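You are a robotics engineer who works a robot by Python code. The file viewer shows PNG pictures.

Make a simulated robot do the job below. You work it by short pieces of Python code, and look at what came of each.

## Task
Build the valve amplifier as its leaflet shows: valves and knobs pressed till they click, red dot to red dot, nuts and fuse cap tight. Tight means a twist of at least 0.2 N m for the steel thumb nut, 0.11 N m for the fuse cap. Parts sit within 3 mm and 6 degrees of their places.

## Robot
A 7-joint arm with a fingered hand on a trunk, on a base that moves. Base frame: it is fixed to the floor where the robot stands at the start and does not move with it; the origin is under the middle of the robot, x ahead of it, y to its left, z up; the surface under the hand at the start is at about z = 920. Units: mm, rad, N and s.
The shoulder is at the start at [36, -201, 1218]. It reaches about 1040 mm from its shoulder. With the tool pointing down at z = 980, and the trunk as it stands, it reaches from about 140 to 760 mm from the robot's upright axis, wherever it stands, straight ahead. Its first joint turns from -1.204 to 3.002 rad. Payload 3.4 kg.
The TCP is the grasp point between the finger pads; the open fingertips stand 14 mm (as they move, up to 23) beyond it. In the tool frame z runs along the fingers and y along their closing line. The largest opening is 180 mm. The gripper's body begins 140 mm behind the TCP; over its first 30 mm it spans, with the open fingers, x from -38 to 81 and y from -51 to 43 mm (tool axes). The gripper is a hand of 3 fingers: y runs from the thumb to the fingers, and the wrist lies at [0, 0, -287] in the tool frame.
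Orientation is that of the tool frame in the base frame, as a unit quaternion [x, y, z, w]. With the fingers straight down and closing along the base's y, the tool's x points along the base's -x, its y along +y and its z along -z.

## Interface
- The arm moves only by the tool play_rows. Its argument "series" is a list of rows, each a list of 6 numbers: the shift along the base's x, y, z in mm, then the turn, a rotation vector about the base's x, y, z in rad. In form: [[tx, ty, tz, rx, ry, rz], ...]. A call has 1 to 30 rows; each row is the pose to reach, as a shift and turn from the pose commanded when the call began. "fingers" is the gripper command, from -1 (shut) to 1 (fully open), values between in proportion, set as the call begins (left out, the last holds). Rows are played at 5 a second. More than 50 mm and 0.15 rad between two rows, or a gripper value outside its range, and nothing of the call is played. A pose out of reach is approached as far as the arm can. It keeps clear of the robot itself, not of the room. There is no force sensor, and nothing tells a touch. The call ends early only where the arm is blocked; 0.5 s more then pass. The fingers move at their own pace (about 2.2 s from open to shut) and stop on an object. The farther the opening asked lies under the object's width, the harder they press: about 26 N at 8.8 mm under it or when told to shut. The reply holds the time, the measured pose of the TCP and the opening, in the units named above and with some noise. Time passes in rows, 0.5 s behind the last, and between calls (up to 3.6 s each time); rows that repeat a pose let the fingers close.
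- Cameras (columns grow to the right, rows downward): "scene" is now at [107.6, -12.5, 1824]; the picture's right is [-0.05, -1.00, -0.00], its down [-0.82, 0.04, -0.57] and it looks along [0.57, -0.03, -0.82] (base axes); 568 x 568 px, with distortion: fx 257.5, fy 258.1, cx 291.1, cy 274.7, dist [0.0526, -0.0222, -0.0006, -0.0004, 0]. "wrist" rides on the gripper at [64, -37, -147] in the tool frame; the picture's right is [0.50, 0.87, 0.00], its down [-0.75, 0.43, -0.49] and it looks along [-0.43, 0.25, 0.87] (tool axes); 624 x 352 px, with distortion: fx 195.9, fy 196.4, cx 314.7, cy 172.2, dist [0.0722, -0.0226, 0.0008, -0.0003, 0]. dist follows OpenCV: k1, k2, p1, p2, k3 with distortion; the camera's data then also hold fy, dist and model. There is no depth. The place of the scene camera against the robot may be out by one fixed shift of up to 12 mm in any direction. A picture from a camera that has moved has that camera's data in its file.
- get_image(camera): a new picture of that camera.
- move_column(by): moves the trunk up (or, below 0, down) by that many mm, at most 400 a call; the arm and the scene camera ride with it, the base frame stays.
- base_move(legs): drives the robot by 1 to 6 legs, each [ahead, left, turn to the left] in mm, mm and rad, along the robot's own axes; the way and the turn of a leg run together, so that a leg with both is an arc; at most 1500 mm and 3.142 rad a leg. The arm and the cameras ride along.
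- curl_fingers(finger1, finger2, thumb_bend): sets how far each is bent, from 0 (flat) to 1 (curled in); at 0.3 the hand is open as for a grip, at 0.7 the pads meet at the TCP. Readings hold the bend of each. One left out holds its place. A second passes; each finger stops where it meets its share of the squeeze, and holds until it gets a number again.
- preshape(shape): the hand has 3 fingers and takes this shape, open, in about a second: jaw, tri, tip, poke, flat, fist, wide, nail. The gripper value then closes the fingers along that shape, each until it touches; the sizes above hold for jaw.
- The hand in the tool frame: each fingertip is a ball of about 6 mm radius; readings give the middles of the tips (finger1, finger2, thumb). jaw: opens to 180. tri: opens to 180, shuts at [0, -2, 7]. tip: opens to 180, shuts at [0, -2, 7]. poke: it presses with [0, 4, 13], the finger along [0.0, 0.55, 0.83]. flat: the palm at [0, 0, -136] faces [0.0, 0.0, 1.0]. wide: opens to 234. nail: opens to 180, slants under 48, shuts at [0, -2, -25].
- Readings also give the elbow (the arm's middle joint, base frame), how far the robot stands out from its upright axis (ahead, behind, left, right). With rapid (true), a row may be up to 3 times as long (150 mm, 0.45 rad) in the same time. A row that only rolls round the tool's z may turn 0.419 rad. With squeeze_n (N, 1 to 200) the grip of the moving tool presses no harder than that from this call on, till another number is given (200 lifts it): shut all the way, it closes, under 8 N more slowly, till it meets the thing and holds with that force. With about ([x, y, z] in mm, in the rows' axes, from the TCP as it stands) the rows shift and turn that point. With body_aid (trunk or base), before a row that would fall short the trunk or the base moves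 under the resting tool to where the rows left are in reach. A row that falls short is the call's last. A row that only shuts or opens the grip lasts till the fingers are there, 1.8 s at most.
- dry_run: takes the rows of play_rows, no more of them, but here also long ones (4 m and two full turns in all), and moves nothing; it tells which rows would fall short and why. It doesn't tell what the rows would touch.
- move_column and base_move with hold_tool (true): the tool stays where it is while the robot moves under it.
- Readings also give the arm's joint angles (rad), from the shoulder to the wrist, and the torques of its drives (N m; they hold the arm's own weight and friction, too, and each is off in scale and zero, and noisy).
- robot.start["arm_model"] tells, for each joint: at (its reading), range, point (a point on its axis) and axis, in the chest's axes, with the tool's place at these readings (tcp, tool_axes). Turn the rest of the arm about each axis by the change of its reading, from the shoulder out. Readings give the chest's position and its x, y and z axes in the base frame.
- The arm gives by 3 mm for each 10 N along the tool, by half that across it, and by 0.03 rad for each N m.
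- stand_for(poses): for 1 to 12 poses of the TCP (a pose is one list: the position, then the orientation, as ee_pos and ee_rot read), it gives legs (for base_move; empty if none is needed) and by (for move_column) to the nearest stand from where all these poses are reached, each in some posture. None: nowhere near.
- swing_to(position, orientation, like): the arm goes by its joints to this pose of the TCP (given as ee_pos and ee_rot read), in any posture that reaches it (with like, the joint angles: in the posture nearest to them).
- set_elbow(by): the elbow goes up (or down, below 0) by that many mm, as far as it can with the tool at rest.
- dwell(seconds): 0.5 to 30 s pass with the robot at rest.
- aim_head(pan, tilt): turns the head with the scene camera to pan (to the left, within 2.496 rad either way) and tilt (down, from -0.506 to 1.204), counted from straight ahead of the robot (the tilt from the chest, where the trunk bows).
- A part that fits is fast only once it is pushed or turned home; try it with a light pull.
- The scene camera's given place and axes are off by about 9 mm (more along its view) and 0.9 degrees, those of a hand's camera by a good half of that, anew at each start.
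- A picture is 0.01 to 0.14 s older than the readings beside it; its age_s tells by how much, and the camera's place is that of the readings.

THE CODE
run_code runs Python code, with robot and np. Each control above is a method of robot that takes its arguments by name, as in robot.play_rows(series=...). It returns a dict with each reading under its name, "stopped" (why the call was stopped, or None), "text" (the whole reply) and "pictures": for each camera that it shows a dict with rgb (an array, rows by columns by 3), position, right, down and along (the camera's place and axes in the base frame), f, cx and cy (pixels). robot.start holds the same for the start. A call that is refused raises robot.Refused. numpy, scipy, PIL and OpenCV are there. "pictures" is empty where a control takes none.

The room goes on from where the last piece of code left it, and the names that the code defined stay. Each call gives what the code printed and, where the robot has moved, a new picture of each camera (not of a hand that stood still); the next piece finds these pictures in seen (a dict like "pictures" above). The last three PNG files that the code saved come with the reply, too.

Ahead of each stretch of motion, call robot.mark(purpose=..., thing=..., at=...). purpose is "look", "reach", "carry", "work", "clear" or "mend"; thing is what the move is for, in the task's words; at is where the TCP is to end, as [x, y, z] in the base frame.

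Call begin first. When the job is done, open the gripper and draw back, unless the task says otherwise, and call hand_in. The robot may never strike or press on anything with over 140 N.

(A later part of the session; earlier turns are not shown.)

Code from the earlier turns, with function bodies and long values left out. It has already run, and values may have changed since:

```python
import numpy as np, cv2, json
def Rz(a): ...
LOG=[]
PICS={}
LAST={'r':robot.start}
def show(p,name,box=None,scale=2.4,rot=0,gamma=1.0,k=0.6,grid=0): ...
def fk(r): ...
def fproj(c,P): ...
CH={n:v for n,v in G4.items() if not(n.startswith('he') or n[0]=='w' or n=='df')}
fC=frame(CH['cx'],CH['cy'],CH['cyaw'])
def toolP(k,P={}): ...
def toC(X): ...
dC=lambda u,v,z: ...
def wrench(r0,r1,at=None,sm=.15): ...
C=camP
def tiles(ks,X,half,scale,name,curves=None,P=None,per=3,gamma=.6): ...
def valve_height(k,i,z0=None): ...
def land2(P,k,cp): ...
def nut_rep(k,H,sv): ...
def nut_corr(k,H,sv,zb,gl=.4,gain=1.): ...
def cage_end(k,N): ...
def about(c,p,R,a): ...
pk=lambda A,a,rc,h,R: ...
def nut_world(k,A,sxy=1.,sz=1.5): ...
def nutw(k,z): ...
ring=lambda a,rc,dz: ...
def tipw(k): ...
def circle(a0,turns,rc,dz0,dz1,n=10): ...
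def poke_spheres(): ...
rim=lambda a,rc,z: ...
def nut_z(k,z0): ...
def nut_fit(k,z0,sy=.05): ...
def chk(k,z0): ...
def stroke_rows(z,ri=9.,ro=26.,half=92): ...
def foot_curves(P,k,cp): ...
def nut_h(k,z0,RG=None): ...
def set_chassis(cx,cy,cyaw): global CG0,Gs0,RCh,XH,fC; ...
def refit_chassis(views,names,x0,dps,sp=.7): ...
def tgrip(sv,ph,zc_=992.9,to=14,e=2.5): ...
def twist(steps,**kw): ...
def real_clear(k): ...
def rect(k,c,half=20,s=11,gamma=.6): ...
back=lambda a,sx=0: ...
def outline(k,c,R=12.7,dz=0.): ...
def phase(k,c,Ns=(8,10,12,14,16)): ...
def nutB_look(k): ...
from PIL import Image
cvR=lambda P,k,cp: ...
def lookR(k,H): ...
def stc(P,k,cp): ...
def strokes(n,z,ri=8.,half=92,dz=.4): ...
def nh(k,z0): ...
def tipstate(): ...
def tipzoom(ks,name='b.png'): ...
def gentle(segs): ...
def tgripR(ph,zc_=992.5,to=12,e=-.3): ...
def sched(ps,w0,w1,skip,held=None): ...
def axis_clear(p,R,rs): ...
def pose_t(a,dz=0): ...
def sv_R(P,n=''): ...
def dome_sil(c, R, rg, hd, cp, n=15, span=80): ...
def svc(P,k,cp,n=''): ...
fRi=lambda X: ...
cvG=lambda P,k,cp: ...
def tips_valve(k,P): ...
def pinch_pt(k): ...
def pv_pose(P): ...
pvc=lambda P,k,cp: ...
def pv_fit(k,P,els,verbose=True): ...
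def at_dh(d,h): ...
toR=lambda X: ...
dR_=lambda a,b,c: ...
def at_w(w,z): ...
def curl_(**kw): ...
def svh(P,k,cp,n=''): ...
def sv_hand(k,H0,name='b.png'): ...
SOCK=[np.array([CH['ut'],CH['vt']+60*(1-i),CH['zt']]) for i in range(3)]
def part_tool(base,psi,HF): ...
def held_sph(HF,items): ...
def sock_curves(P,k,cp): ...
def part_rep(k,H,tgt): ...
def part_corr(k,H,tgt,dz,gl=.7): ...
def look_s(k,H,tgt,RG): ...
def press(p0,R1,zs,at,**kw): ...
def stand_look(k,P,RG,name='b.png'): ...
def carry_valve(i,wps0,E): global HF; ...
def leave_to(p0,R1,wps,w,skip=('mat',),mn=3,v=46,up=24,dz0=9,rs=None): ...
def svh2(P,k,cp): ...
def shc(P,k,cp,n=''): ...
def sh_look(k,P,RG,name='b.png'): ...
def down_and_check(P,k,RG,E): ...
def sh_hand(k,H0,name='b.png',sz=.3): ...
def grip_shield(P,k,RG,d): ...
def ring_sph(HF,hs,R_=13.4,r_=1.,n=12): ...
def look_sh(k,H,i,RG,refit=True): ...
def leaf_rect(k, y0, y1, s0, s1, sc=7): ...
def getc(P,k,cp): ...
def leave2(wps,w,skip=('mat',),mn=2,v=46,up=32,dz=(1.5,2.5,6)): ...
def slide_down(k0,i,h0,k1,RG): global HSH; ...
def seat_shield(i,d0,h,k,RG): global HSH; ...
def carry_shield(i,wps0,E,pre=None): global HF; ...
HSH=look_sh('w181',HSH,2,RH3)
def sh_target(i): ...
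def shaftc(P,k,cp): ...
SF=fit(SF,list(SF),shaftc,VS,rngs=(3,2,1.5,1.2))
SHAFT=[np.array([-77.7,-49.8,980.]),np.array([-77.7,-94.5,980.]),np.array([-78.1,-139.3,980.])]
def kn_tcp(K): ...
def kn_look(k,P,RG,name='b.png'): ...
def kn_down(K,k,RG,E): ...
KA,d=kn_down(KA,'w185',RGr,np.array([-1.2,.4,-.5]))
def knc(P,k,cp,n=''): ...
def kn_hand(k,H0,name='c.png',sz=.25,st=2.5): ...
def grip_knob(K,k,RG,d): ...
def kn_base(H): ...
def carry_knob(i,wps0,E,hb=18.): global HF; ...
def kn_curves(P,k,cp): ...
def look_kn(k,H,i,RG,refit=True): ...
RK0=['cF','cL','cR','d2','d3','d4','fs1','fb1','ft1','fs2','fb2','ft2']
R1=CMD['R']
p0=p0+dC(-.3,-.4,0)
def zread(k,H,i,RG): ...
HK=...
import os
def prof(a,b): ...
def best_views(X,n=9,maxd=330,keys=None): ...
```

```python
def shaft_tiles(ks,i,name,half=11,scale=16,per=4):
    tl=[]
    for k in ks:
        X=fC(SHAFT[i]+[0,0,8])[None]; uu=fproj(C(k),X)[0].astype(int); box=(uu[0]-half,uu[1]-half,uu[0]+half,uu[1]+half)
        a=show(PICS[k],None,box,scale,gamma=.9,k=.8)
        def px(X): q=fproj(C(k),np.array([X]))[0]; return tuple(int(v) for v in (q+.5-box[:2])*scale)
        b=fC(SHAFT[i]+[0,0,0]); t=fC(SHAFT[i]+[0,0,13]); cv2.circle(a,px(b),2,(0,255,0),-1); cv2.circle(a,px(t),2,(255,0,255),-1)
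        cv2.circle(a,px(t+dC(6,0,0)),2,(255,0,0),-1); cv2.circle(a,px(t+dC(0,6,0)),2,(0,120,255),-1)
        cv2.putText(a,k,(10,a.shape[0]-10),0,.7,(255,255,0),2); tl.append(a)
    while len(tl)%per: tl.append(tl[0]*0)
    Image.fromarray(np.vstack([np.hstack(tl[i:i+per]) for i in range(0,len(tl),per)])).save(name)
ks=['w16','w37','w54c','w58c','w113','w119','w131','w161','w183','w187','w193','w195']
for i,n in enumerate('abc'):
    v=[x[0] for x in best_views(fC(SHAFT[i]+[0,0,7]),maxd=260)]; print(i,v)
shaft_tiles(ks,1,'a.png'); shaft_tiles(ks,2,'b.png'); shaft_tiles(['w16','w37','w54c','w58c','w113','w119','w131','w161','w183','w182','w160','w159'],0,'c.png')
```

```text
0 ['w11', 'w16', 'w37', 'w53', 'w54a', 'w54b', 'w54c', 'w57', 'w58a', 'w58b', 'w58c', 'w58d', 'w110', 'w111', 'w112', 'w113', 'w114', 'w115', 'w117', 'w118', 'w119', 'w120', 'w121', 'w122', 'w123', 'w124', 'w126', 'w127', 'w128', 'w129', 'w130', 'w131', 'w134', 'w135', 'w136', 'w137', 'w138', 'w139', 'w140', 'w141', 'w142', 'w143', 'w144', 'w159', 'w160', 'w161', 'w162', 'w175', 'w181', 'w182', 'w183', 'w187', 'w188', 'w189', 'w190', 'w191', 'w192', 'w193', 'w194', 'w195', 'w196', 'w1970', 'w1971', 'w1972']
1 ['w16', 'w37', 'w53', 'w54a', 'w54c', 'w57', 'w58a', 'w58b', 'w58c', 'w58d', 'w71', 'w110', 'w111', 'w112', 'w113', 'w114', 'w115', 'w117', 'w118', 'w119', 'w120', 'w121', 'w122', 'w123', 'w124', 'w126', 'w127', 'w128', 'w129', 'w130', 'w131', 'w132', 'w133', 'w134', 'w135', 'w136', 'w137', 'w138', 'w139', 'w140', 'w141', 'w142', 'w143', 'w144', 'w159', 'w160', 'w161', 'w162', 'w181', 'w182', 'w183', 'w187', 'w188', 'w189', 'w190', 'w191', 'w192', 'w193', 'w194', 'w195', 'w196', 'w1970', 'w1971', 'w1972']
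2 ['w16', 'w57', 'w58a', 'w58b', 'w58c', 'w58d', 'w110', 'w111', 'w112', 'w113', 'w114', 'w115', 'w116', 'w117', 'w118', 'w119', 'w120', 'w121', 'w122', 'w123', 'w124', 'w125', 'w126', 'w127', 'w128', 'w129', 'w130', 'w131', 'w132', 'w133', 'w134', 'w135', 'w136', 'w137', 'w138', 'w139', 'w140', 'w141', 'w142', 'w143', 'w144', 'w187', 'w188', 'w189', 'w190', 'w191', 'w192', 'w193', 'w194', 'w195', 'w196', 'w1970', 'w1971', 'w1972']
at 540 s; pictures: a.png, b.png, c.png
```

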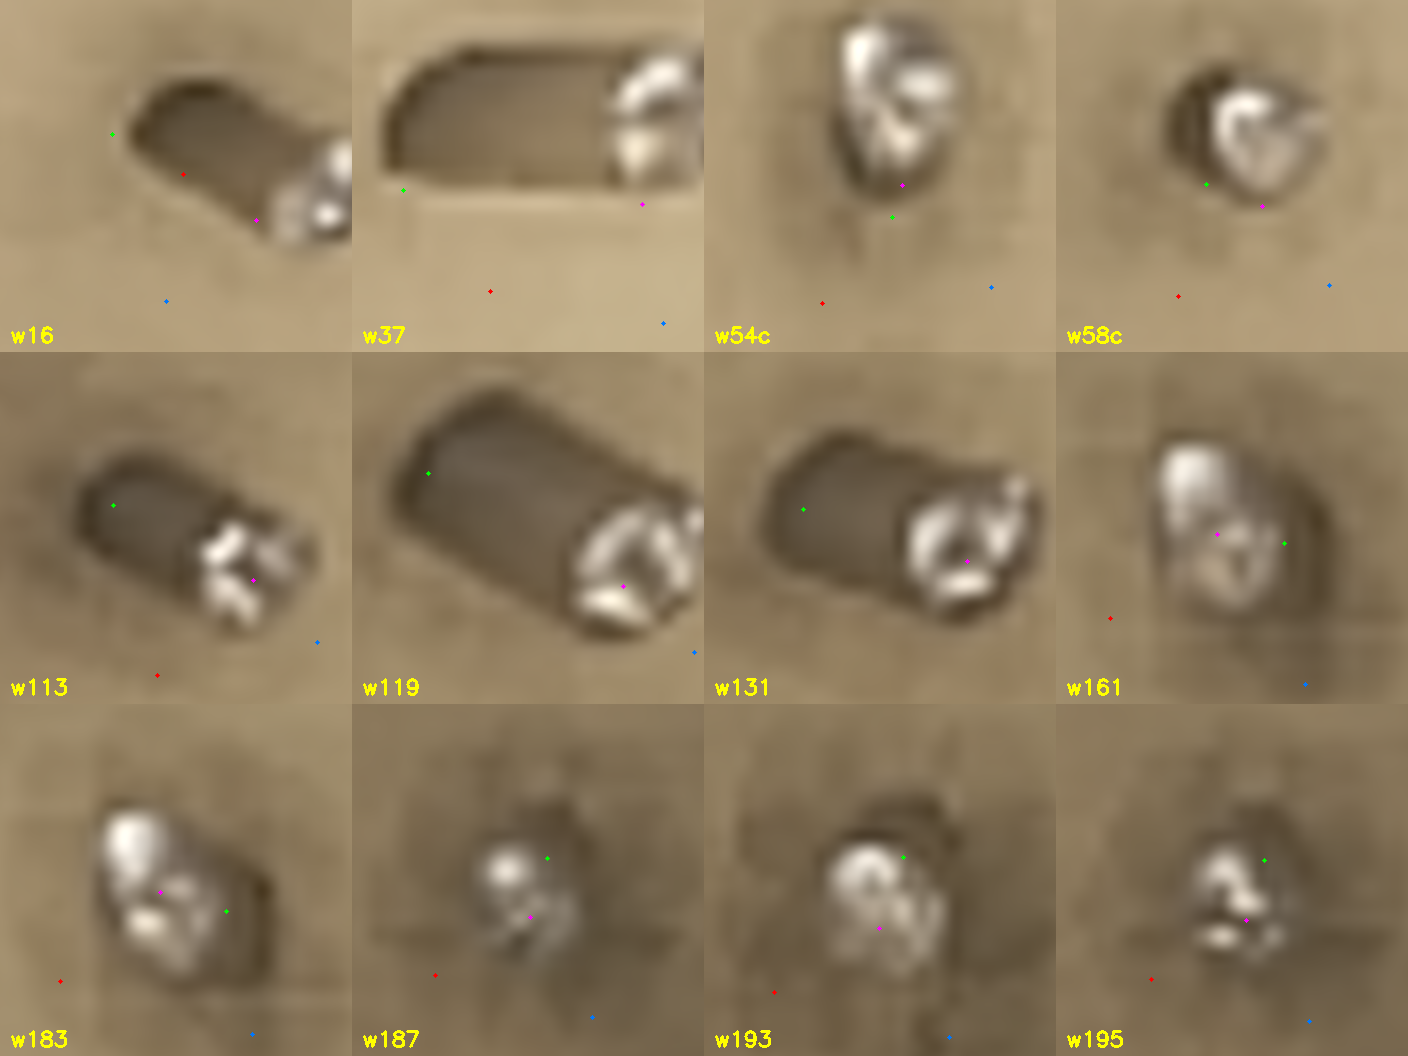

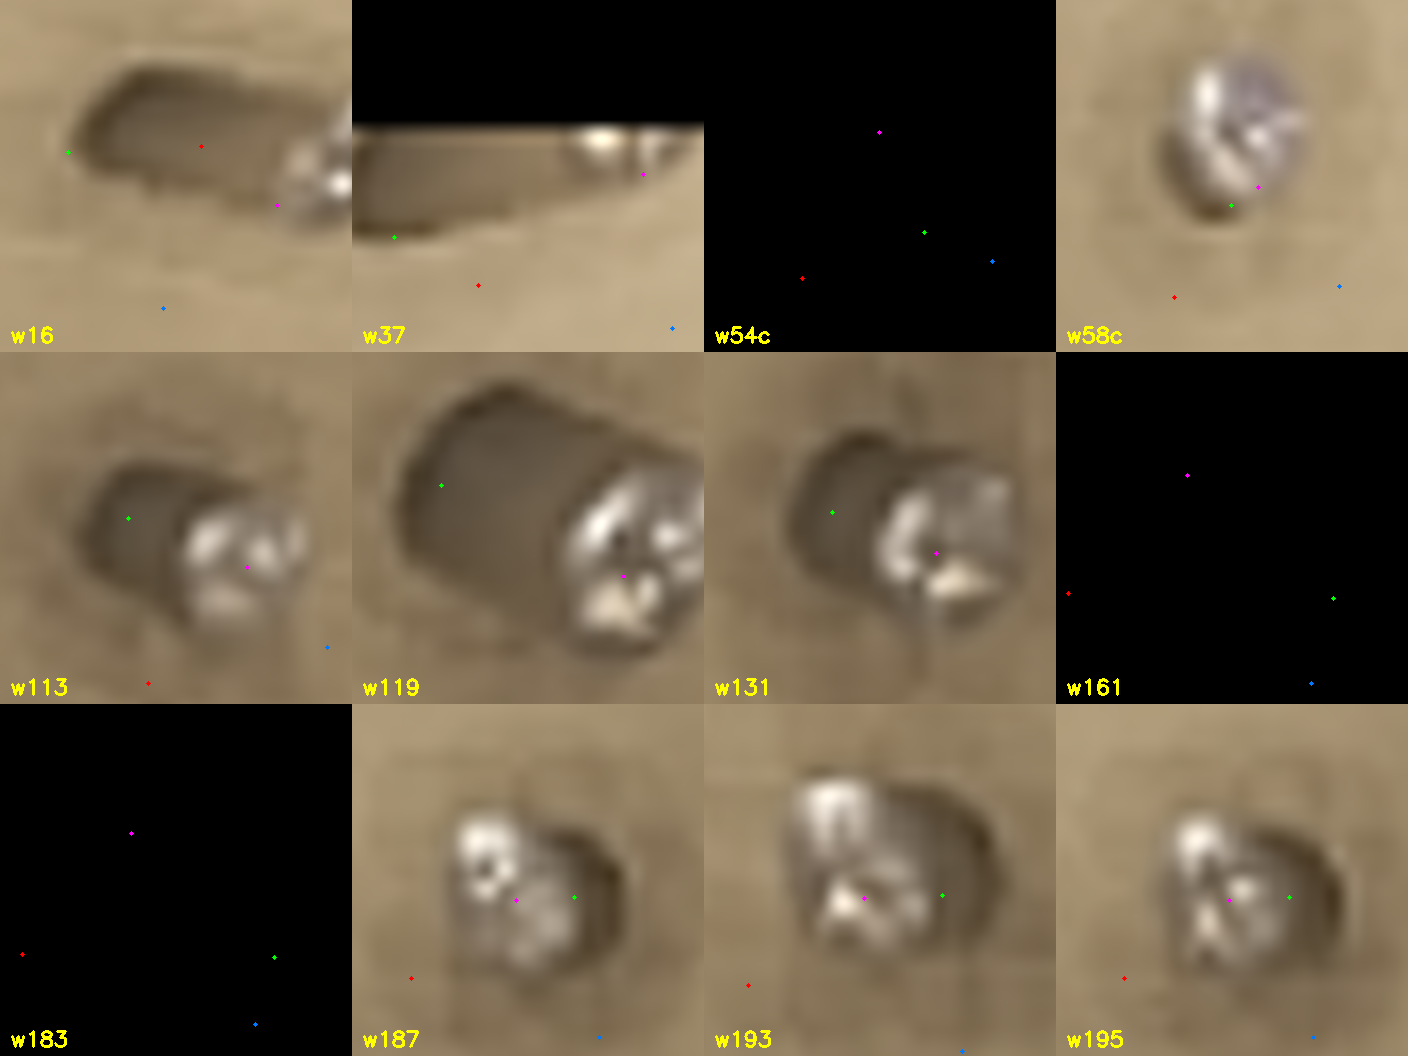

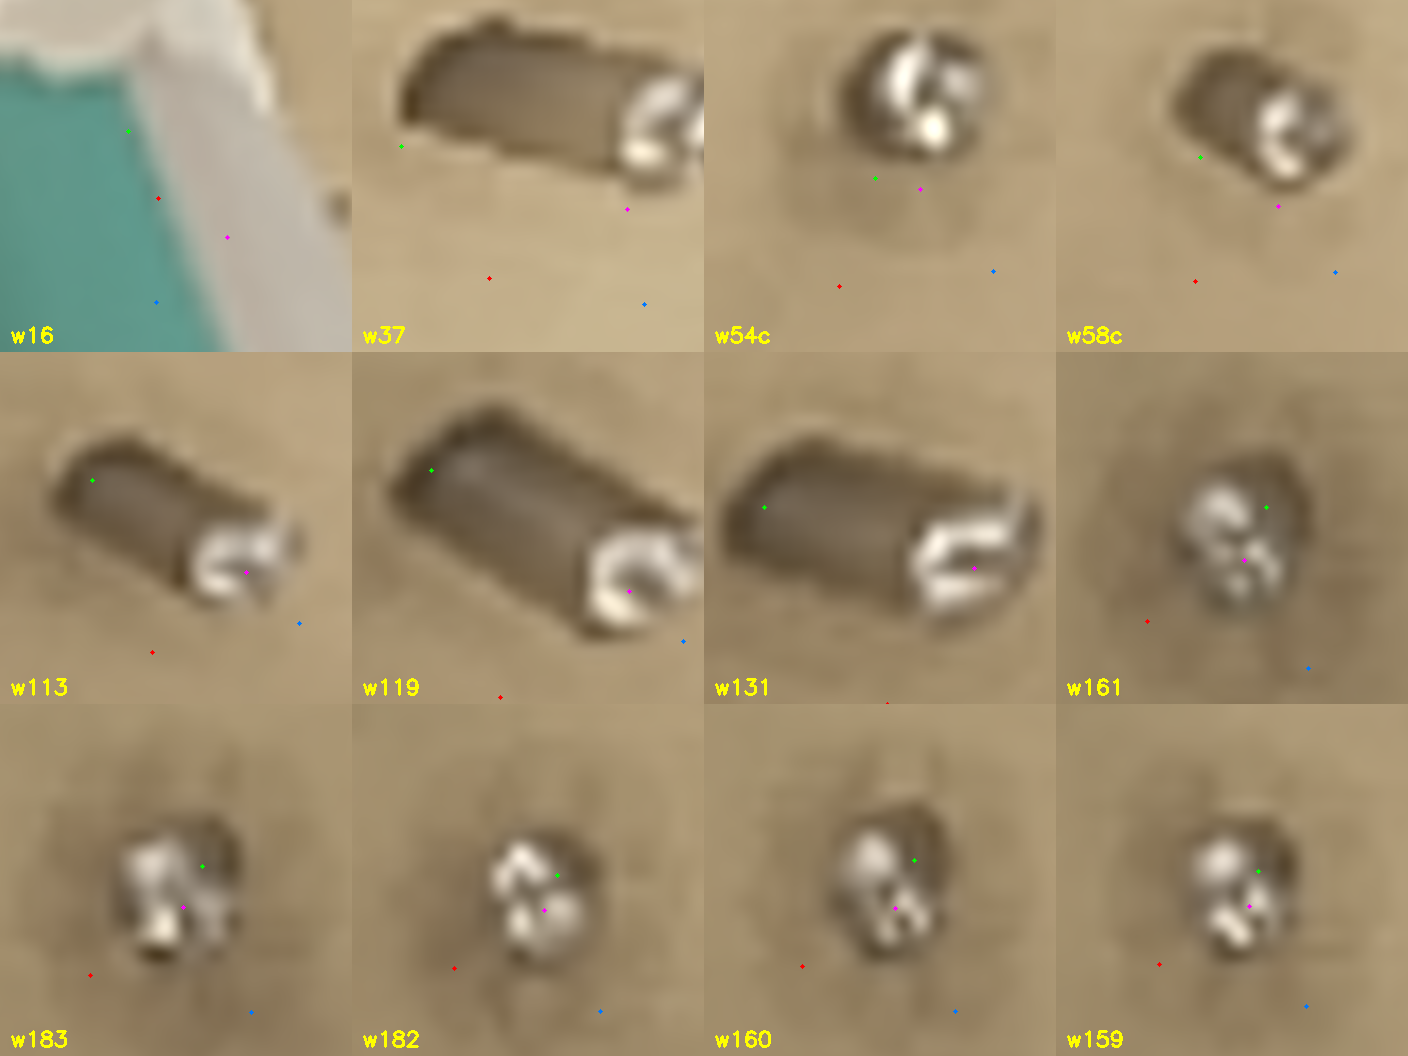

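```python
prof(62,67); prof(72,76); prof(82,85); prof(90,94); prof(237,242); prof(263,266)
```

```text
62 130.9 z fk 1063.7 ee 1063.0 F [0. 0. 0.] w 26.2
63 132.1 z fk 1058.3 ee 1057.5 F [ 0.7 -0.8  2.9] w 26.2
64 132.9 z fk 1054.7 ee 1055.1 F [0.5 0.1 5.7] w 26.2
65 133.9 z fk 1051.4 ee 1051.2 F [ 1.5 -0.8 17.9] w 27.1
66 135.0 z fk 1047.0 ee 1045.7 F [ 0.2  0.1 22.4] w 28.4
67 136.1 z fk 1051.2 ee 1048.0 F [ -1.4   1.6 -12.4] w 27.7

72 150.4 z fk 1062.0 ee 1061.3 F [0. 0. 0.] w 27.7
73 151.6 z fk 1057.1 ee 1055.2 F [-0.3 -0.   5.1] w 27.9
74 152.4 z fk 1054.6 ee 1052.3 F [-0.2 -0.8  9.7] w 27.9
75 153.3 z fk 1046.8 ee 1046.9 F [ 1.6 -2.3 22.7] w 27.9
76 154.2 z fk 1049.1 ee 1048.7 F [-0.3  0.4 -9. ] w 28.3

82 167.3 z fk 1063.7 ee 1062.5 F [0. 0. 0.] w 27.7
83 168.5 z fk 1055.1 ee 1054.2 F [ 0.3 -1.   7.7] w 27.2
84 169.7 z fk 1046.3 ee 1044.6 F [ 1.2 -2.9 27.4] w 29.7
85 170.9 z fk 1049.6 ee 1048.0 F [ 1.1  0.6 -4.7] w 28.9

90 181.4 z fk 1065.1 ee 1062.7 F [0. 0. 0.] w 27.0
91 182.9 z fk 1057.2 ee 1054.3 F [ 0.6 -1.2  6.2] w 27.1
92 184.1 z fk 1047.8 ee 1045.4 F [ 1.6 -2.3 22. ] w 29.1
93 185.0 z fk 1049.3 ee 1046.9 F [-0.7  0.1 -2.9] w 28.4
94 185.5 z fk 1049.4 ee 1047.5 F [ -0.6   1.8 -11.6] w 28.0

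237 469.7 z fk 1043.3 ee 1042.9 F [0. 0. 0.] w 22.9
238 470.9 z fk 1038.5 ee 1037.2 F [-0.2  0.7  6.4] w 22.9
239 471.7 z fk 1039.1 ee 1038.5 F [-0.2  0.4 -0.2] w 22.8
240 472.5 z fk 1038.1 ee 1037.1 F [ 0.5 -2.1  7.5] w 23.3
241 474.7 z fk 1033.7 ee 1032.5 F [ 1.1  1.6 -0.6] w 23.6
242 476.3 z fk 1027.1 ee 1025.4 F [-0.2  0.6  3.7] w 23.7

263 522.0 z fk 954.0 ee 948.8 F [0. 0. 0.] w 38.0
264 522.4 z fk 954.9 ee 948.3 F [ 0.5  0.6 -1.3] w 38.0
265 524.0 z fk 954.9 ee 948.3 F [ 0.7  0.7 -1.6] w 22.3
266 528.5 z fk 1018.6 ee 1015.6 F [-2.8  2.7 -7.3] w 22.7

at 540 s; pictures: none, as the robot has not moved
```

```python
for j in list(range(232,266)): r=LOG[j]; print(j,np.round(r['ee_pos'],1),r['width'])
print({k:CH[k] for k in CH if k[0]=='l'})
t=np.radians(CH['lt'])
for S,Y in [(40,-320),(100,-320),(40,-450),(40,-200)]:
    X=np.array([S*np.sin(t),Y+320,S*np.cos(t)])@Rz(CH['ly']).T+[CH['lx'],-320,930]; print(S,Y,X,best_views(X,maxd=420))
```

```text
232 [ 515.  -485.2  999.1] 40.2
233 [ 513.1 -484.3  978.2] 40.2
234 [ 513.5 -485.4  978.4] 24.4
235 [ 398.9  220.4 1086.1] 24.5
236 [ 396.7  221.6 1071.7] 24.4
237 [ 397.2  223.2 1042.9] 22.9
238 [ 395.   221.  1037.2] 22.9
239 [ 397.3  218.5 1038.5] 22.8
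240 [ 397.   219.7 1037.1] 23.3
241 [ 397.   219.6 1032.5] 23.6
242 [ 397.4  221.5 1025.4] 23.7
243 [ 406.8 -505.9 1000.1] 40.2
244 [ 409.1 -503.4  977.4] 40.2
245 [ 409.1 -504.8  977.5] 40.2
246 [ 408.9 -504.9  977.1] 25.6
247 [ 394.5  161.9 1091.1] 23.6
248 [ 394.6  162.2 1067.4] 23.7
249 [ 394.4  160.9 1039.7] 22.9
250 [ 394.9  160.8 1036.7] 24.3
251 [ 391.9  161.3 1033.8] 24.2
252 [ 394.2  161.2 1024.8] 23.8
253 [ 318.  -315.2  997.8] 39.4
254 [ 318.9 -312.1  977.8] 39.4
255 [ 320.1 -312.5  978.4] 39.4
256 [ 320.1 -312.4  978.4] 24.4
257 [ 387.9  104.7 1087.5] 23.5
258 [ 388.8  102.9 1067. ] 23.5
259 [ 389.   104.  1043.2] 23.6
260 [ 388.8  105.4 1035.4] 24.1
261 [ 389.6  102.7 1026.4] 24.5
262 [ 455.2 -503.4  968.2] 38.0
263 [ 458.2 -501.   948.8] 38.0
264 [ 457.4 -501.7  948.3] 38.0
265 [ 457.4 -501.6  948.3] 22.3
{'lx': 623.6843288775235, 'lt': 30.336358260126413, 'ly': -2.8154256299057}
40 -320 [ 643.86 -320.99  964.52] [('w1', 279, 44, -153), ('w2', 377, 44, -156), ('w5', 393, 57, 59), ('w6', 360, 63, 58), ('w6_', 360, 63, 58), ('w12', 236, 32, -150), ('w13', 201, 38, -150), ('w17', 261, 49, -154), ('w18', 249, 52, -153), ('w19', 247, 53, -154), ('w20', 337, 48, 102), ('w24', 173, 24, 67), ('w25', 156, 27, 68), ('w31', 376, 57, 125), ('w32', 340, 53, 98), ('w33', 378, 58, 125), ('w35', 378, 57, 125), ('w36', 377, 58, 125), ('w46', 221, 35, 105), ('w47', 221, 35, 105), ('w52', 395, 62, -167), ('w55', 385, 61, -178), ('w56', 384, 61, -178), ('w105', 262, 57, -121), ('w106', 253, 61, -121), ('w108', 250, 61, -122), ('w109', 250, 61, -121), ('w116', 380, 57, 154), ('w125', 379, 58, 154), ('w128', 394, 64, 141), ('w130', 392, 64, 142), ('w131', 402, 65, 141), ('w135', 418, 72, 152), ('w136', 420, 72, 152), ('w150', 222, 34, 141), ('w151', 197, 36, 143), ('w152', 200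, 36, 142), ('w156', 303, 52, -143), ('w157', 284, 56, -144), ('w158', 286, 56, -144), ('w163', 336, 57, -127), ('w164', 325, 61, -128), ('w165', 324, 60, -128), ('w172', 412, 64, -139), ('w173', 399, 67, -138), ('w174', 402, 66, -138), ('w178', 413, 64, -171), ('w179', 401, 66, -172), ('w180', 403, 66, -172), ('w184', 367, 66, -133), ('w185', 356, 68, -133)]
100 -320 [ 674.13 -322.48 1016.31] [('w1', 266, 56, -157), ('w2', 363, 53, -159), ('w5', 355, 63, 63), ('w6', 326, 70, 62), ('w6_', 326, 70, 62), ('w12', 212, 46, -156), ('w18', 245, 66, -157), ('w19', 244, 66, -158), ('w24', 126, 32, 93), ('w25', 110, 37, 94), ('w37', 332, 63, 130), ('w39', 280, 63, 117), ('w55', 391, 70, -178), ('w56', 390, 70, -178), ('w105', 252, 69, -127), ('w106', 248, 74, -127), ('w108', 245, 74, -128), ('w109', 244, 74, -127), ('w116', 380, 66, 156), ('w125', 380, 67, 156), ('w126', 375, 72, 146), ('w127', 371, 71, 145), ('w129', 369, 71, 145), ('w150', 200, 48, 148), ('w156', 295, 62, -147), ('w157', 282, 68, -148), ('w158', 283, 68, -148), ('w163', 328, 67, -132), ('w179', 412, 75, -173), ('w180', 414, 75, -173)]
40 -450 [ 637.48 -450.84  964.52] [('w1', 263, 41, 166), ('w2', 358, 41, 174), ('w18', 232, 49, 166), ('w19', 230, 50, 166), ('w24', 253, 51, 80), ('w51', 415, 55, 171), ('w52', 386, 61, 171), ('w55', 397, 62, 160), ('w56', 396, 62, 160), ('w105', 186, 41, -151), ('w106', 173, 45, -150), ('w108', 172, 45, -152), ('w109', 170, 45, -151), ('w150', 292, 51, 114), ('w156', 263, 44, -176), ('w157', 242, 49, -177), ('w158', 244, 49, -177), ('w163', 263, 46, -149), ('w164', 249, 50, -150), ('w165', 249, 50, -151), ('w172', 346, 58, -157), ('w173', 331, 61, -157), ('w174', 333, 61, -157), ('w184', 292, 59, -153), ('w185', 280, 62, -153), ('w186', 279, 62, -153)]
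40 -200 [ 649.76 -201.14  964.52] [('w1', 340, 54, -131), ('w5', 314, 48, 44), ('w6', 277, 54, 42), ('w6_', 277, 54, 42), ('w12', 294, 47, -122), ('w13', 265, 53, -122), ('w14', 350, 41, 119), ('w17', 324, 58, -132), ('w18', 315, 61, -131), ('w19', 313, 62, -131), ('w24', 169, 20, -69), ('w25', 151, 23, -70), ('w31', 310, 49, 143), ('w33', 311, 49, 143), ('w35', 312, 49, 143), ('w36', 310, 49, 143), ('w37', 280, 45, 147), ('w38', 224, 36, 131), ('w39', 225, 36, 131), ('w53', 415, 54, 139), ('w54a', 408, 55, 139), ('w55', 412, 63, -159), ('w56', 411, 63, -159), ('w57', 384, 50, 149), ('w58a', 384, 52, 149), ('w58b', 377, 53, 149), ('w58c', 378, 52, 149), ('w58d', 376, 52, 149), ('w72', 413, 73, 171), ('w73', 415, 73, 171), ('w105', 360, 67, -111), ('w106', 355, 70, -111), ('w108', 351, 70, -111), ('w109', 351, 70, -111), ('w110', 325, 55, 166), ('w111', 333, 54, 162), ('w112', 334, 55, 163), ('w113', 328, 56, 162), ('w114', 325, 57, 162), ('w115', 325, 57, 162), ('w116', 359, 55, 176), ('w117', 313, 60, 166), ('w118', 318, 61, 165), ('w119', 317, 61, 164), ('w120', 351, 64, 166), ('w121', 318, 61, 165), ('w122', 352, 64, 167), ('w123', 318, 61, 165), ('w124', 318, 61, 165), ('w125', 358, 56, 176), ('w126', 328, 59, 163), ('w127', 325, 58, 163), ('w128', 346, 60, 160), ('w129', 323, 58, 163), ('w130', 344, 60, 161), ('w131', 352, 61, 159), ('w132', 412, 61, 169), ('w133', 412, 61, 169), ('w134', 395, 67, 169), ('w135', 385, 70, 169), ('w136', 386, 70, 169), ('w137', 406, 63, 169), ('w138', 401, 66, 167), ('w139', 394, 66, 172), ('w140', 393, 67, 170), ('w141', 391, 67, 171), ('w142', 393, 67, 171), ('w143', 396, 66, 170), ('w144', 396, 66, 170), ('w150', 216, 31, -157), ('w151', 193, 35, -154), ('w152', 195, 34, -154), ('w156', 377, 60, -127), ('w157', 362, 64, -127), ('w158',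 364, 64, -127), ('w164', 420, 68, -117), ('w165', 418, 67, -117)]
at 540 s; pictures: none, as the robot has not moved
```

```python
Image.fromarray(np.vstack([leaf_rect(k,-140,-520,0,130,4) for k in ('w19','w157')])).save('a.png')
Image.fromarray(np.vstack([leaf_rect(k,-140,-520,0,130,4) for k in ('w151','w25')])).save('b.png')
```

```text
at 540 s; pictures: a.png, b.png
```

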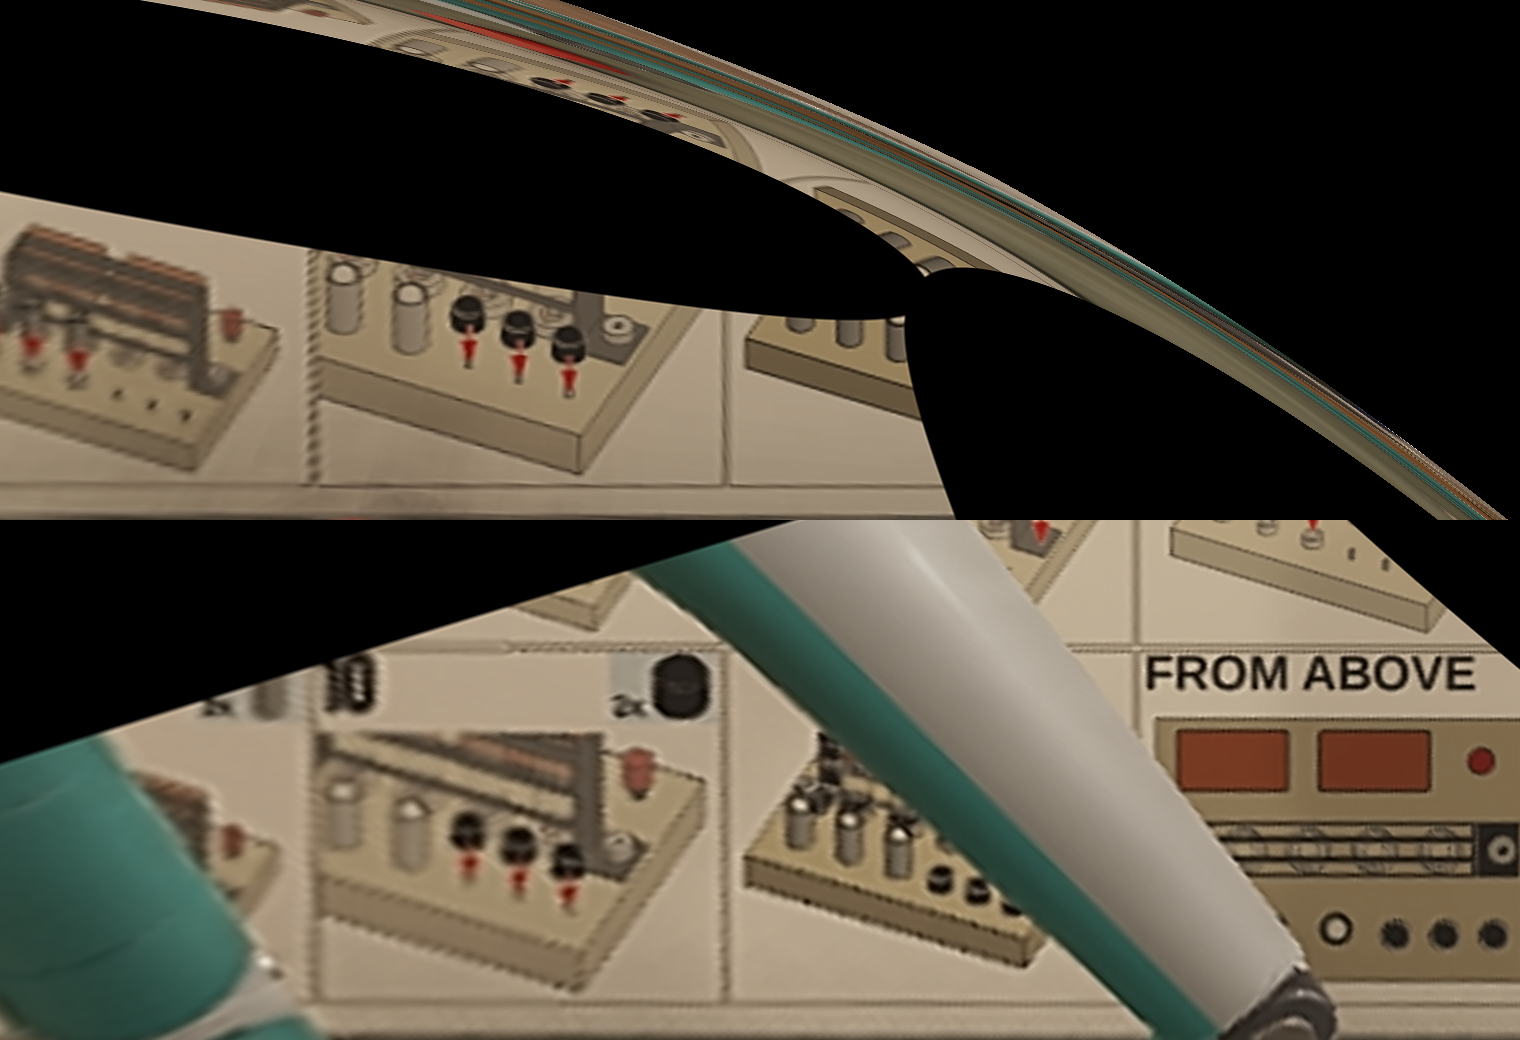

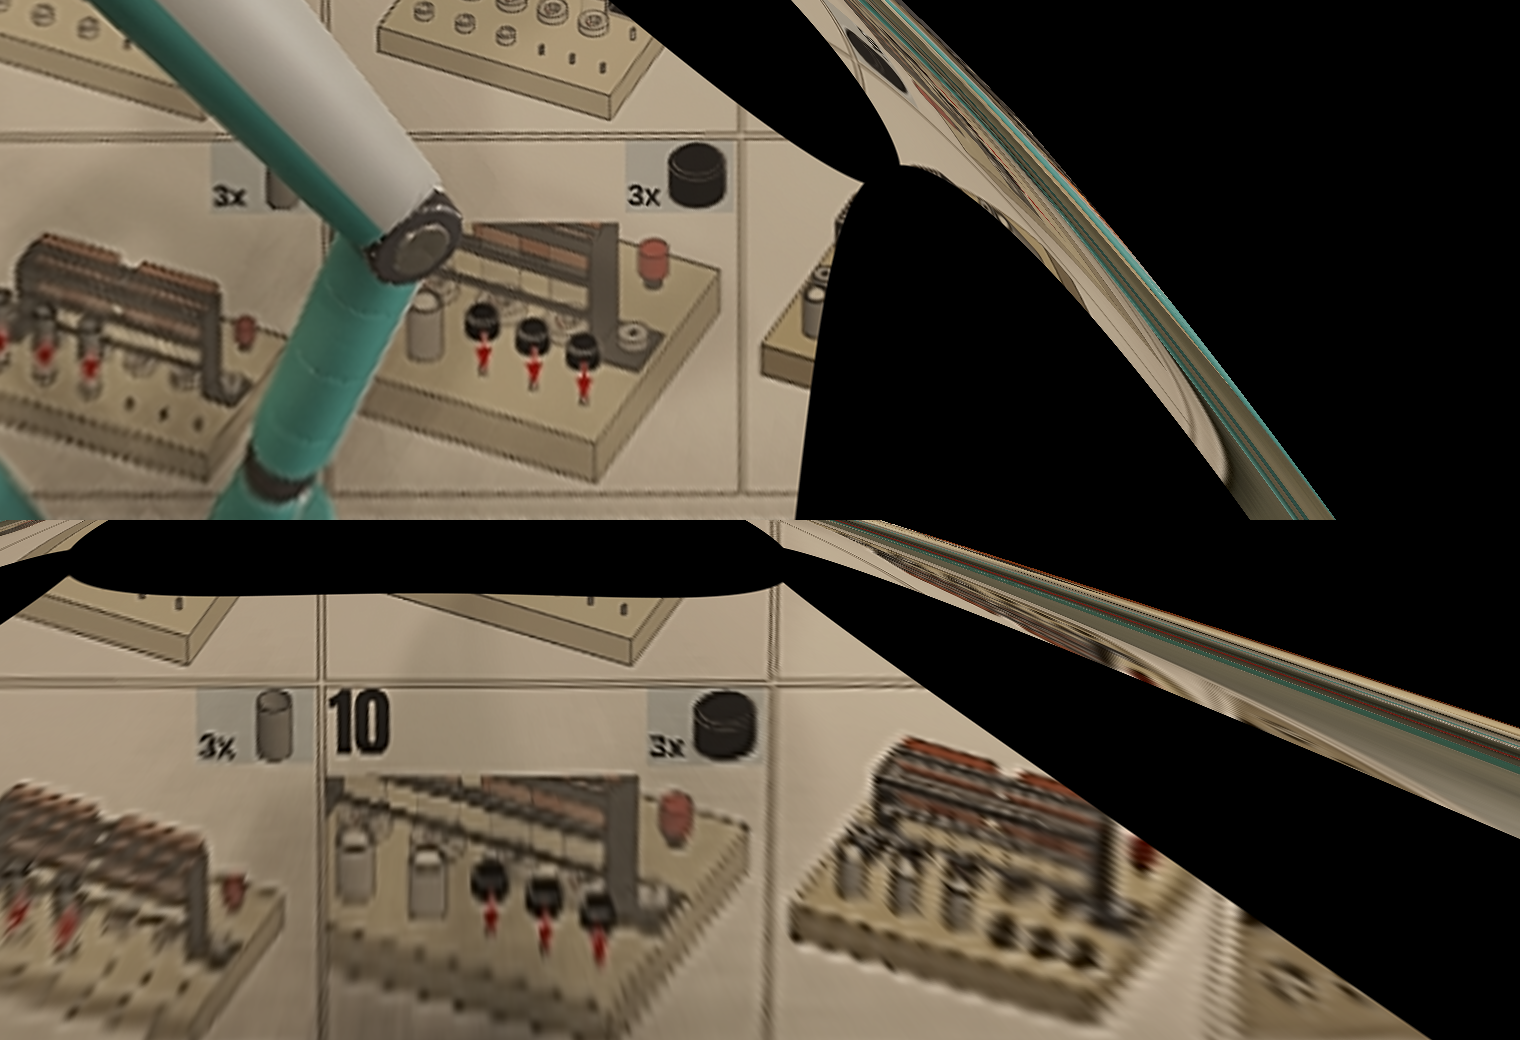

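```python
for k in ['w41','w42','w43','w44','w45']:
    try:
        Pt,Rt=toolP(k); print(k,'tcp z reg %.1f'%Pt[2],'cmd %.1f'%PICS[k]['cmd'][0][2]); valve_height(k,0,{'w41':11,'w42':7,'w43':5}.get(k,1))
    except Exception as e: print(k,e)
for k in ['w145','w146','w147','w148','w149','w170','w171','w177','w183','w186','w189','w190','w191','w192','w193','w194','w195','w196','w1970','w1971','w1972']:
    Pt,Rt=toolP(k); print(k,'tcp z reg %.1f'%Pt[2],'cmd %.1f'%PICS[k]['cmd'][0][2],'ee',PICS[k]['read']['ee_pos'][2])
part_rep('w183',HSH,np.array([SOCK[2][0],SOCK[2][1],980.]))
```

```text
w41 tcp z reg 1058.0 cmd 1055.4
w41 base above socket 10.18 lean 0.1 -0.3 tcp z 1058.0 {'bot': 0.19, 'gl': -0.05}
w42 tcp z reg 1054.8 cmd 1050.4
w42 base above socket 7.35 lean -0.5 -0.5 tcp z 1054.8 {'bot': -0.64, 'gl': 0.07}
w43 tcp z reg 1050.8 cmd 1041.4
w43 base above socket 2.37 lean -0.9 1.1 tcp z 1050.8 {'bot': -0.35, 'gl': 0.31}
w44 tcp z reg 1046.3 cmd 1034.4
w44 base above socket 1.12 lean 0.3 -0.2 tcp z 1046.3 {'bot': 0.19, 'gl': -0.19}
w45 tcp z reg 1048.1 cmd 1051.0
w45 base above socket -0.46 lean 0.0 -0.2 tcp z 1048.1 {'bot': 0.1, 'gl': -0.04, 'dome': 0.0}
w145 tcp z reg 1044.0 cmd 1043.0 ee 1046.1
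w146 tcp z reg 1039.7 cmd 1039.5 ee 1040.5
w147 tcp z reg 1035.2 cmd 1034.5 ee 1035.8
w148 tcp z reg 1025.2 cmd 1021.5 ee 1025.7
w149 tcp z reg 1026.2 cmd 1029.0 ee 1027.0
w170 tcp z reg 1032.2 cmd 1032.4 ee 1032.5
w171 tcp z reg 1025.6 cmd 1023.9 ee 1025.4
w177 tcp z reg 1025.7 cmd 1023.9 ee 1024.8
w183 tcp z reg 1025.0 cmd 1024.9 ee 1026.4
w186 tcp z reg 949.0 cmd 949.3 ee 948.3
w189 tcp z reg 1009.8 cmd 1007.5 ee 1009.4
w190 tcp z reg 1006.3 cmd 1005.5 ee 1006.3
w191 tcp z reg 997.8 cmd 996.5 ee 997.0
w192 tcp z reg 997.2 cmd 991.5 ee 996.2
w193 tcp z reg 997.6 cmd 986.5 ee 996.5
w194 tcp z reg 1001.2 cmd 1001.5 ee 1002.6
w195 tcp z reg 1015.6 cmd 1014.5 ee 1015.7
w196 tcp z reg 1004.3 cmd 1003.5 ee 1004.4
w1970 tcp z reg 1002.7 cmd 1001.5 ee 1001.9
w1971 tcp z reg 1000.5 cmd 999.5 ee 1000.3
w1972 tcp z reg 998.4 cmd 997.5 ee 998.0
w183 base-target [ 1.32  0.55 -0.69] lean [ 0.27 -1.79] true-cmd [1.46 1.45 0.02]
at 540 s; pictures: none, as the robot has not moved
```

```python
for j,(zs,kw) in enumerate([([21],dict(fingers=-1,squeeze_n=28)),([23.5],{}),([27,30],{}),([33,35],{})]):
    p,F=press(p0,R1,zs,fC(SHAFT[0]),**kw); HK=zread('w198%d'%j,HK,0,RK0); print('   tcp reg %.2f'%toolP('w198%d'%j)[0][2],{a:round(HK[a],2) for a in ('x','y','z','rx','ry')},LAST['r']['width'])
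```

```text
cmd -21.0 tcp [376.81  48.37 997.13] dp [0.21 1.96 1.63] F [1.19 0.26 0.88] tips [[13.2, 8.6, 6.2], [-16.1, 10.4, 6.0], [-0.4, -12.9, 5.6]]
w1980 base-target [ 1.06  1.36 -1.37] lean [ 0.27 -0.27] true-cmd [1.89 1.29 1.27]
   tcp reg 996.77 {'x': 4.17, 'y': 3.27, 'z': -0.19, 'rx': -1.28, 'ry': 0.04} 24.5
cmd -23.5 tcp [376.57  48.33 996.87] dp [-0.03  1.92  3.87] F [ 2.39 -0.51  5.95] tips [[13.2, 8.6, 6.2], [-17.4, 9.8, 6.0], [-0.4, -12.9, 5.6]]
w1981 base-target [ 0.97  1.28 -1.55] lean [1.15 0.17] true-cmd [1.83 1.28 3.44]
   tcp reg 996.44 {'x': 4.43, 'y': 3.21, 'z': -0.04, 'rx': -1.23, 'ry': 1.06} 24.8
cmd -30.0 tcp [376.87  48.03 996.54] dp [ 0.27  1.62 10.04] F [ 1.89 -1.6  19.92] tips [[12.6, 7.2, 6.3], [-17.4, 9.8, 6.0], [-0.4, -12.9, 5.6]]
w1982 base-target [ 0.94  2.02 -2.63] lean [ 1.96 -0.39] true-cmd [1.47 1.52 8.71]
   tcp reg 995.21 {'x': 5.11, 'y': 3.23, 'z': 0.08, 'rx': -0.37, 'ry': 1.72} 25.4
cmd -35.0 tcp [376.85  47.65 994.26] dp [ 0.25  1.24 12.76] F [ 2.14 -3.87 30.1 ] tips [[12.1, 7.6, 4.9], [-17.4, 9.8, 6.0], [-0.4, -12.9, 5.6]]
w1983 base-target [ 1.17  2.21 -3.1 ] lean [ 1.99 -0.09] true-cmd [ 1.51  1.52 12.89]
   tcp reg 994.39 {'x': 5.43, 'y': 3.38, 'z': 0.41, 'rx': -0.55, 'ry': 2.13} 25.7
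at 543 s; pictures: scene, wrist
```

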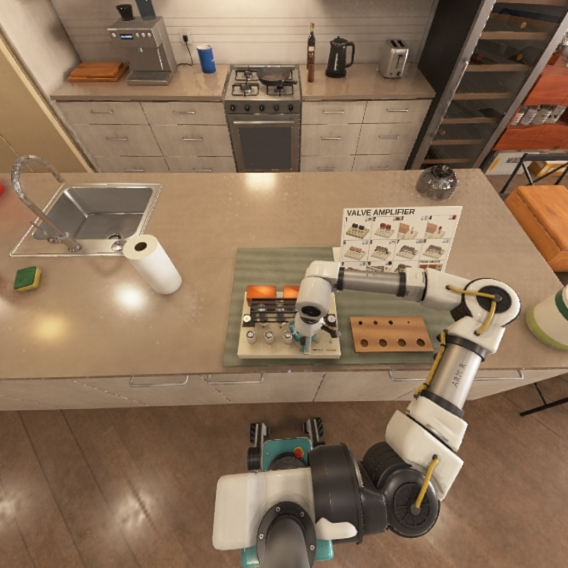

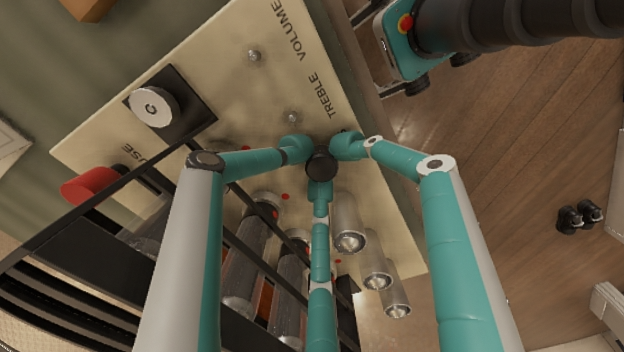

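```python
for j,zs in enumerate([[29,24,22],[20.5],[19.3]]):
    p,F=press(p0,R1,zs,fC(SHAFT[0])); HK=zread('w199%d'%j,HK,0,RK0); print('   tcp reg %.2f'%toolP('w199%d'%j)[0][2],{a:round(HK[a],2) for a in ('x','y','z','rx','ry')},LAST['r']['width'])
```

```text
cmd -22.0 tcp [377.58  47.66 997.26] dp [0.98 1.26 2.76] F [2.35 0.1  2.26] tips [[13.1, 7.1, 6.0], [-17.4, 9.8, 6.0], [-0.4, -12.9, 5.6]]
w1990 base-target [ 0.75  1.45 -1.71] lean [2.5  0.39] true-cmd [1.74 0.95 1.1 ]
   tcp reg 995.60 {'x': 4.95, 'y': 3.6, 'z': 0.61, 'rx': -0.75, 'ry': 2.48} 25.5
cmd -20.5 tcp [377.53  47.64 997.44] dp [0.93 1.24 1.44] F [ 2.6   0.6  -0.29] tips [[13.1, 7.1, 6.0], [-17.4, 9.8, 6.0], [-0.4, -12.9, 5.6]]
w1991 base-target [ 1.02  1.28 -1.73] lean [ 1.84 -0.18] true-cmd [ 1.87  0.89 -0.47]
   tcp reg 995.53 {'x': 4.74, 'y': 3.37, 'z': 0.67, 'rx': -0.5, 'ry': 1.7} 25.7
cmd -19.3 tcp [377.54  47.62 997.6 ] dp [0.94 1.21 0.4 ] F [ 3.13  1.01 -3.06] tips [[11.3, 6.7, 6.8], [-17.4, 9.8, 6.0], [-0.4, -12.9, 5.6]]
w1992 base-target [ 0.98  1.24 -1.48] lean [ 1.67 -0.39] true-cmd [ 1.81  0.85 -1.43]
   tcp reg 995.78 {'x': 4.68, 'y': 3.33, 'z': 0.68, 'rx': -0.44, 'ry': 1.36} 25.6
at 544 s; pictures: scene, wrist
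```

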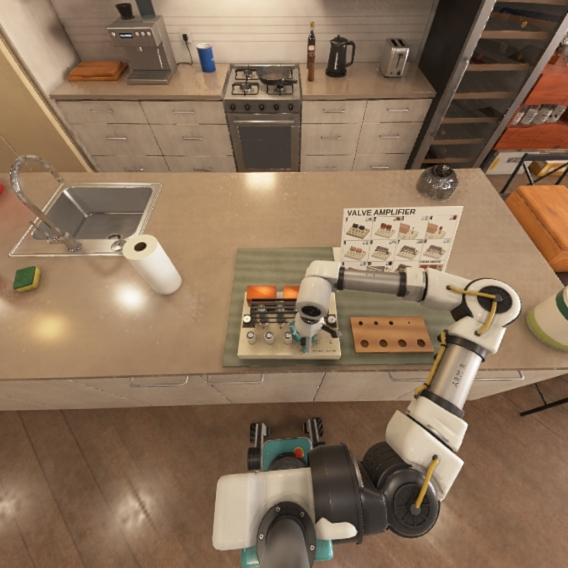

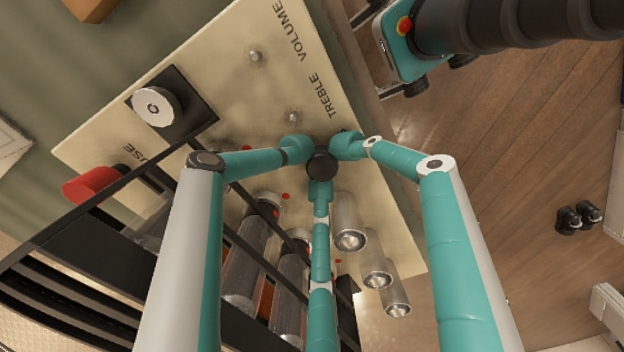

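```python
for j,zs in enumerate([[18.1]]):
    p,F=press(p0,R1,zs,fC(SHAFT[0])); HK=zread('w200%d'%j,HK,0,RK0); print('   tcp reg %.2f'%toolP('w200%d'%j)[0][2],{a:round(HK[a],2) for a in ('x','y','z','rx','ry')},LAST['r']['width'])
```

```text
cmd -18.1 tcp [377.51  47.38 996.79] dp [ 0.91  0.97 -1.61] F [ 3.15  0.74 -5.96] tips [[11.3, 6.7, 6.8], [-17.4, 9.8, 6.0], [-0.4, -12.9, 5.6]]
w2000 base-target [ 0.91  1.07 -1.03] lean [ 1.43 -0.56] true-cmd [ 1.65  0.81 -2.14]
   tcp reg 996.26 {'x': 4.6, 'y': 3.18, 'z': 0.66, 'rx': -0.47, 'ry': 0.96} 25.4
at 545 s; pictures: scene, wrist
```

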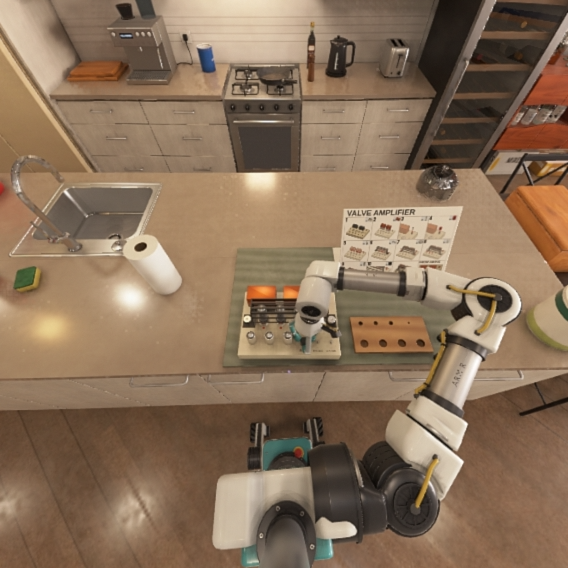

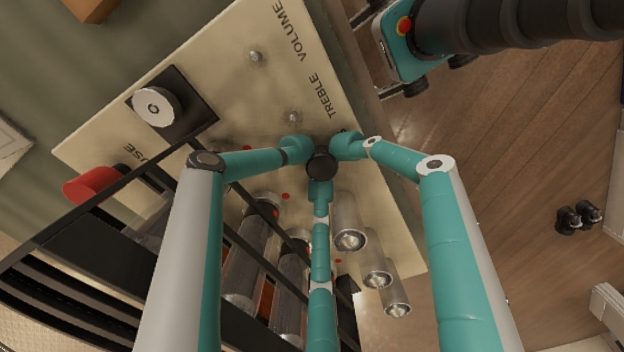

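```python
for j,zs in enumerate([[16.7]]):
    p,F=press(p0,R1,zs,fC(SHAFT[0])); HK=zread('w201%d'%j,HK,0,RK0); print('   tcp reg %.2f'%toolP('w201%d'%j)[0][2],{a:round(HK[a],2) for a in ('x','y','z','rx','ry')},LAST['r']['width'])
```

```text
cmd -16.7 tcp [ 376.53   46.44 1001.69] dp [-0.07  0.03  1.89] F [ 1.41  0.65 -2.04] tips [[13.2, 6.5, 6.2], [-16.7, 11.4, 6.5], [-0.7, -11.6, 5.2]]
w2010 base-target [0.45 1.25 2.91] lean [0.27 0.64] true-cmd [1.35 0.84 0.31]
   tcp reg 1000.11 {'x': 4.42, 'y': 3.93, 'z': 0.73, 'rx': -2.05, 'ry': 0.55} 25.2
at 545 s; pictures: scene, wrist
```

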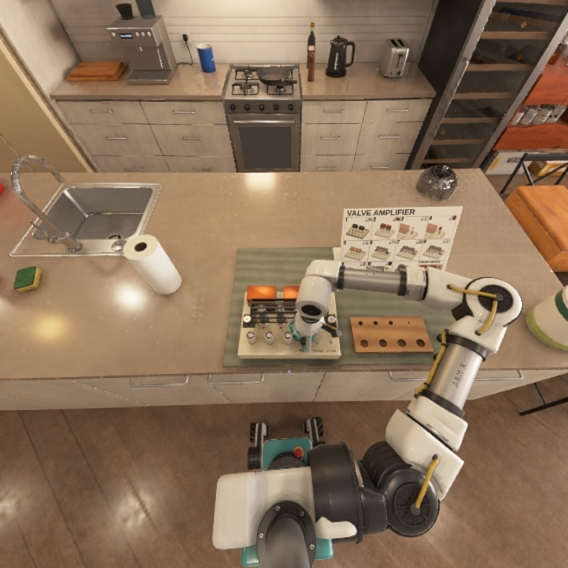

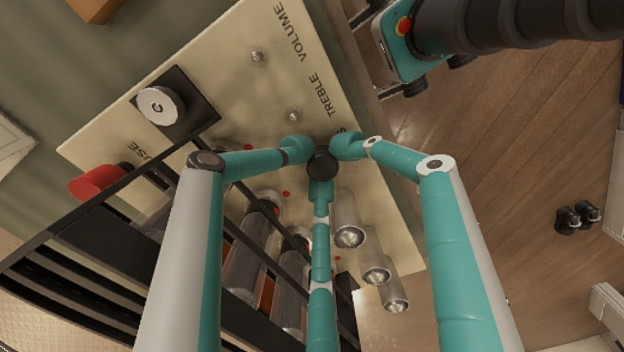

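```python
robot.mark(purpose='mend',thing='knob',at=list(map(float,p0+[0,0,-21])))
p,F=press(p0,R1,[10,4,-1,-1,3,7,10,13],fC(SHAFT[0])); HK=zread('w202',HK,0,RK0)
if F[2]<2.5:
    robot.mark(purpose='work',thing='knob',at=list(map(float,p0+[0,0,-21])))
    p,F=press(p0,R1,[17,21,25,29,32,32],fC(SHAFT[0])); HK=zread('w203',HK,0,RK0); print('tcp reg %.2f'%toolP('w203')[0][2])
```

```text
cmd -13.0 tcp [ 376.63   48.55 1007.99] dp [0.02 2.15 4.49] F [ 1.3  -1.23  6.4 ] tips [[12.1, 7.7, 6.2], [-17.4, 10.1, 6.0], [0.3, -13.1, 4.6]]
w202 base-target [ 0.39  2.2  10.37] lean [0.16 1.2 ] true-cmd [1.17 2.14 3.96]
at 547 s; pictures: scene, wrist
```

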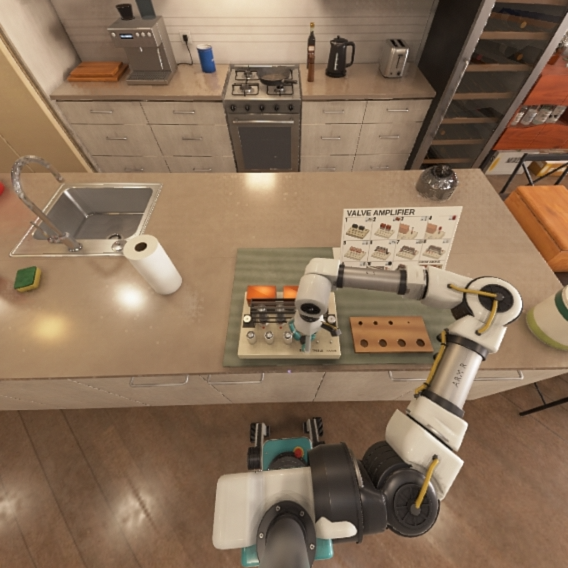

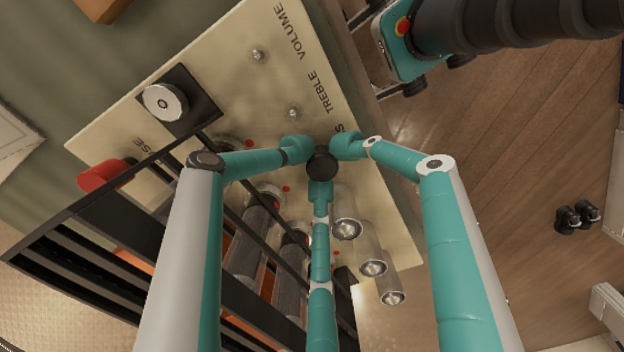

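```python
p0=p0+dC(.3,-1.0,0)
p,F=press(p0,R1,[10,9.5,11,13],fC(SHAFT[0])); HK=zread('w203',HK,0,RK0)
if F[2]<2.5:
    robot.mark(purpose='work',thing='knob',at=list(map(float,p0+[0,0,-21])))
    p,F=press(p0,R1,[17,21,25,29,32,32],fC(SHAFT[0])); HK=zread('w204',HK,0,RK0); print('tcp reg %.2f'%toolP('w204')[0][2])
```

```text
cmd -13.0 tcp [ 375.56   47.27 1004.77] dp [-1.27  1.88  1.27] F [ 1.59  0.37 -0.95] tips [[12.1, 7.7, 6.2], [-17.4, 10.1, 6.0], [0.3, -13.1, 4.6]]
w203 base-target [0.23 1.15 7.26] lean [1.03 1.02] true-cmd [0.77 2.09 0.82]
cmd -32.0 tcp [375.35  46.52 994.16] dp [-1.48  1.13  9.66] F [ 2.73  0.08 20.79] tips [[11.3, 5.8, 4.5], [-17.4, 10.9, 5.3], [0.3, -13.1, 4.6]]
w204 base-target [-0.1   0.84 -4.8 ] lean [-0.06 -0.71] true-cmd [-0.47  0.84  7.43]
tcp reg 991.93
at 550 s; pictures: scene, wrist
```

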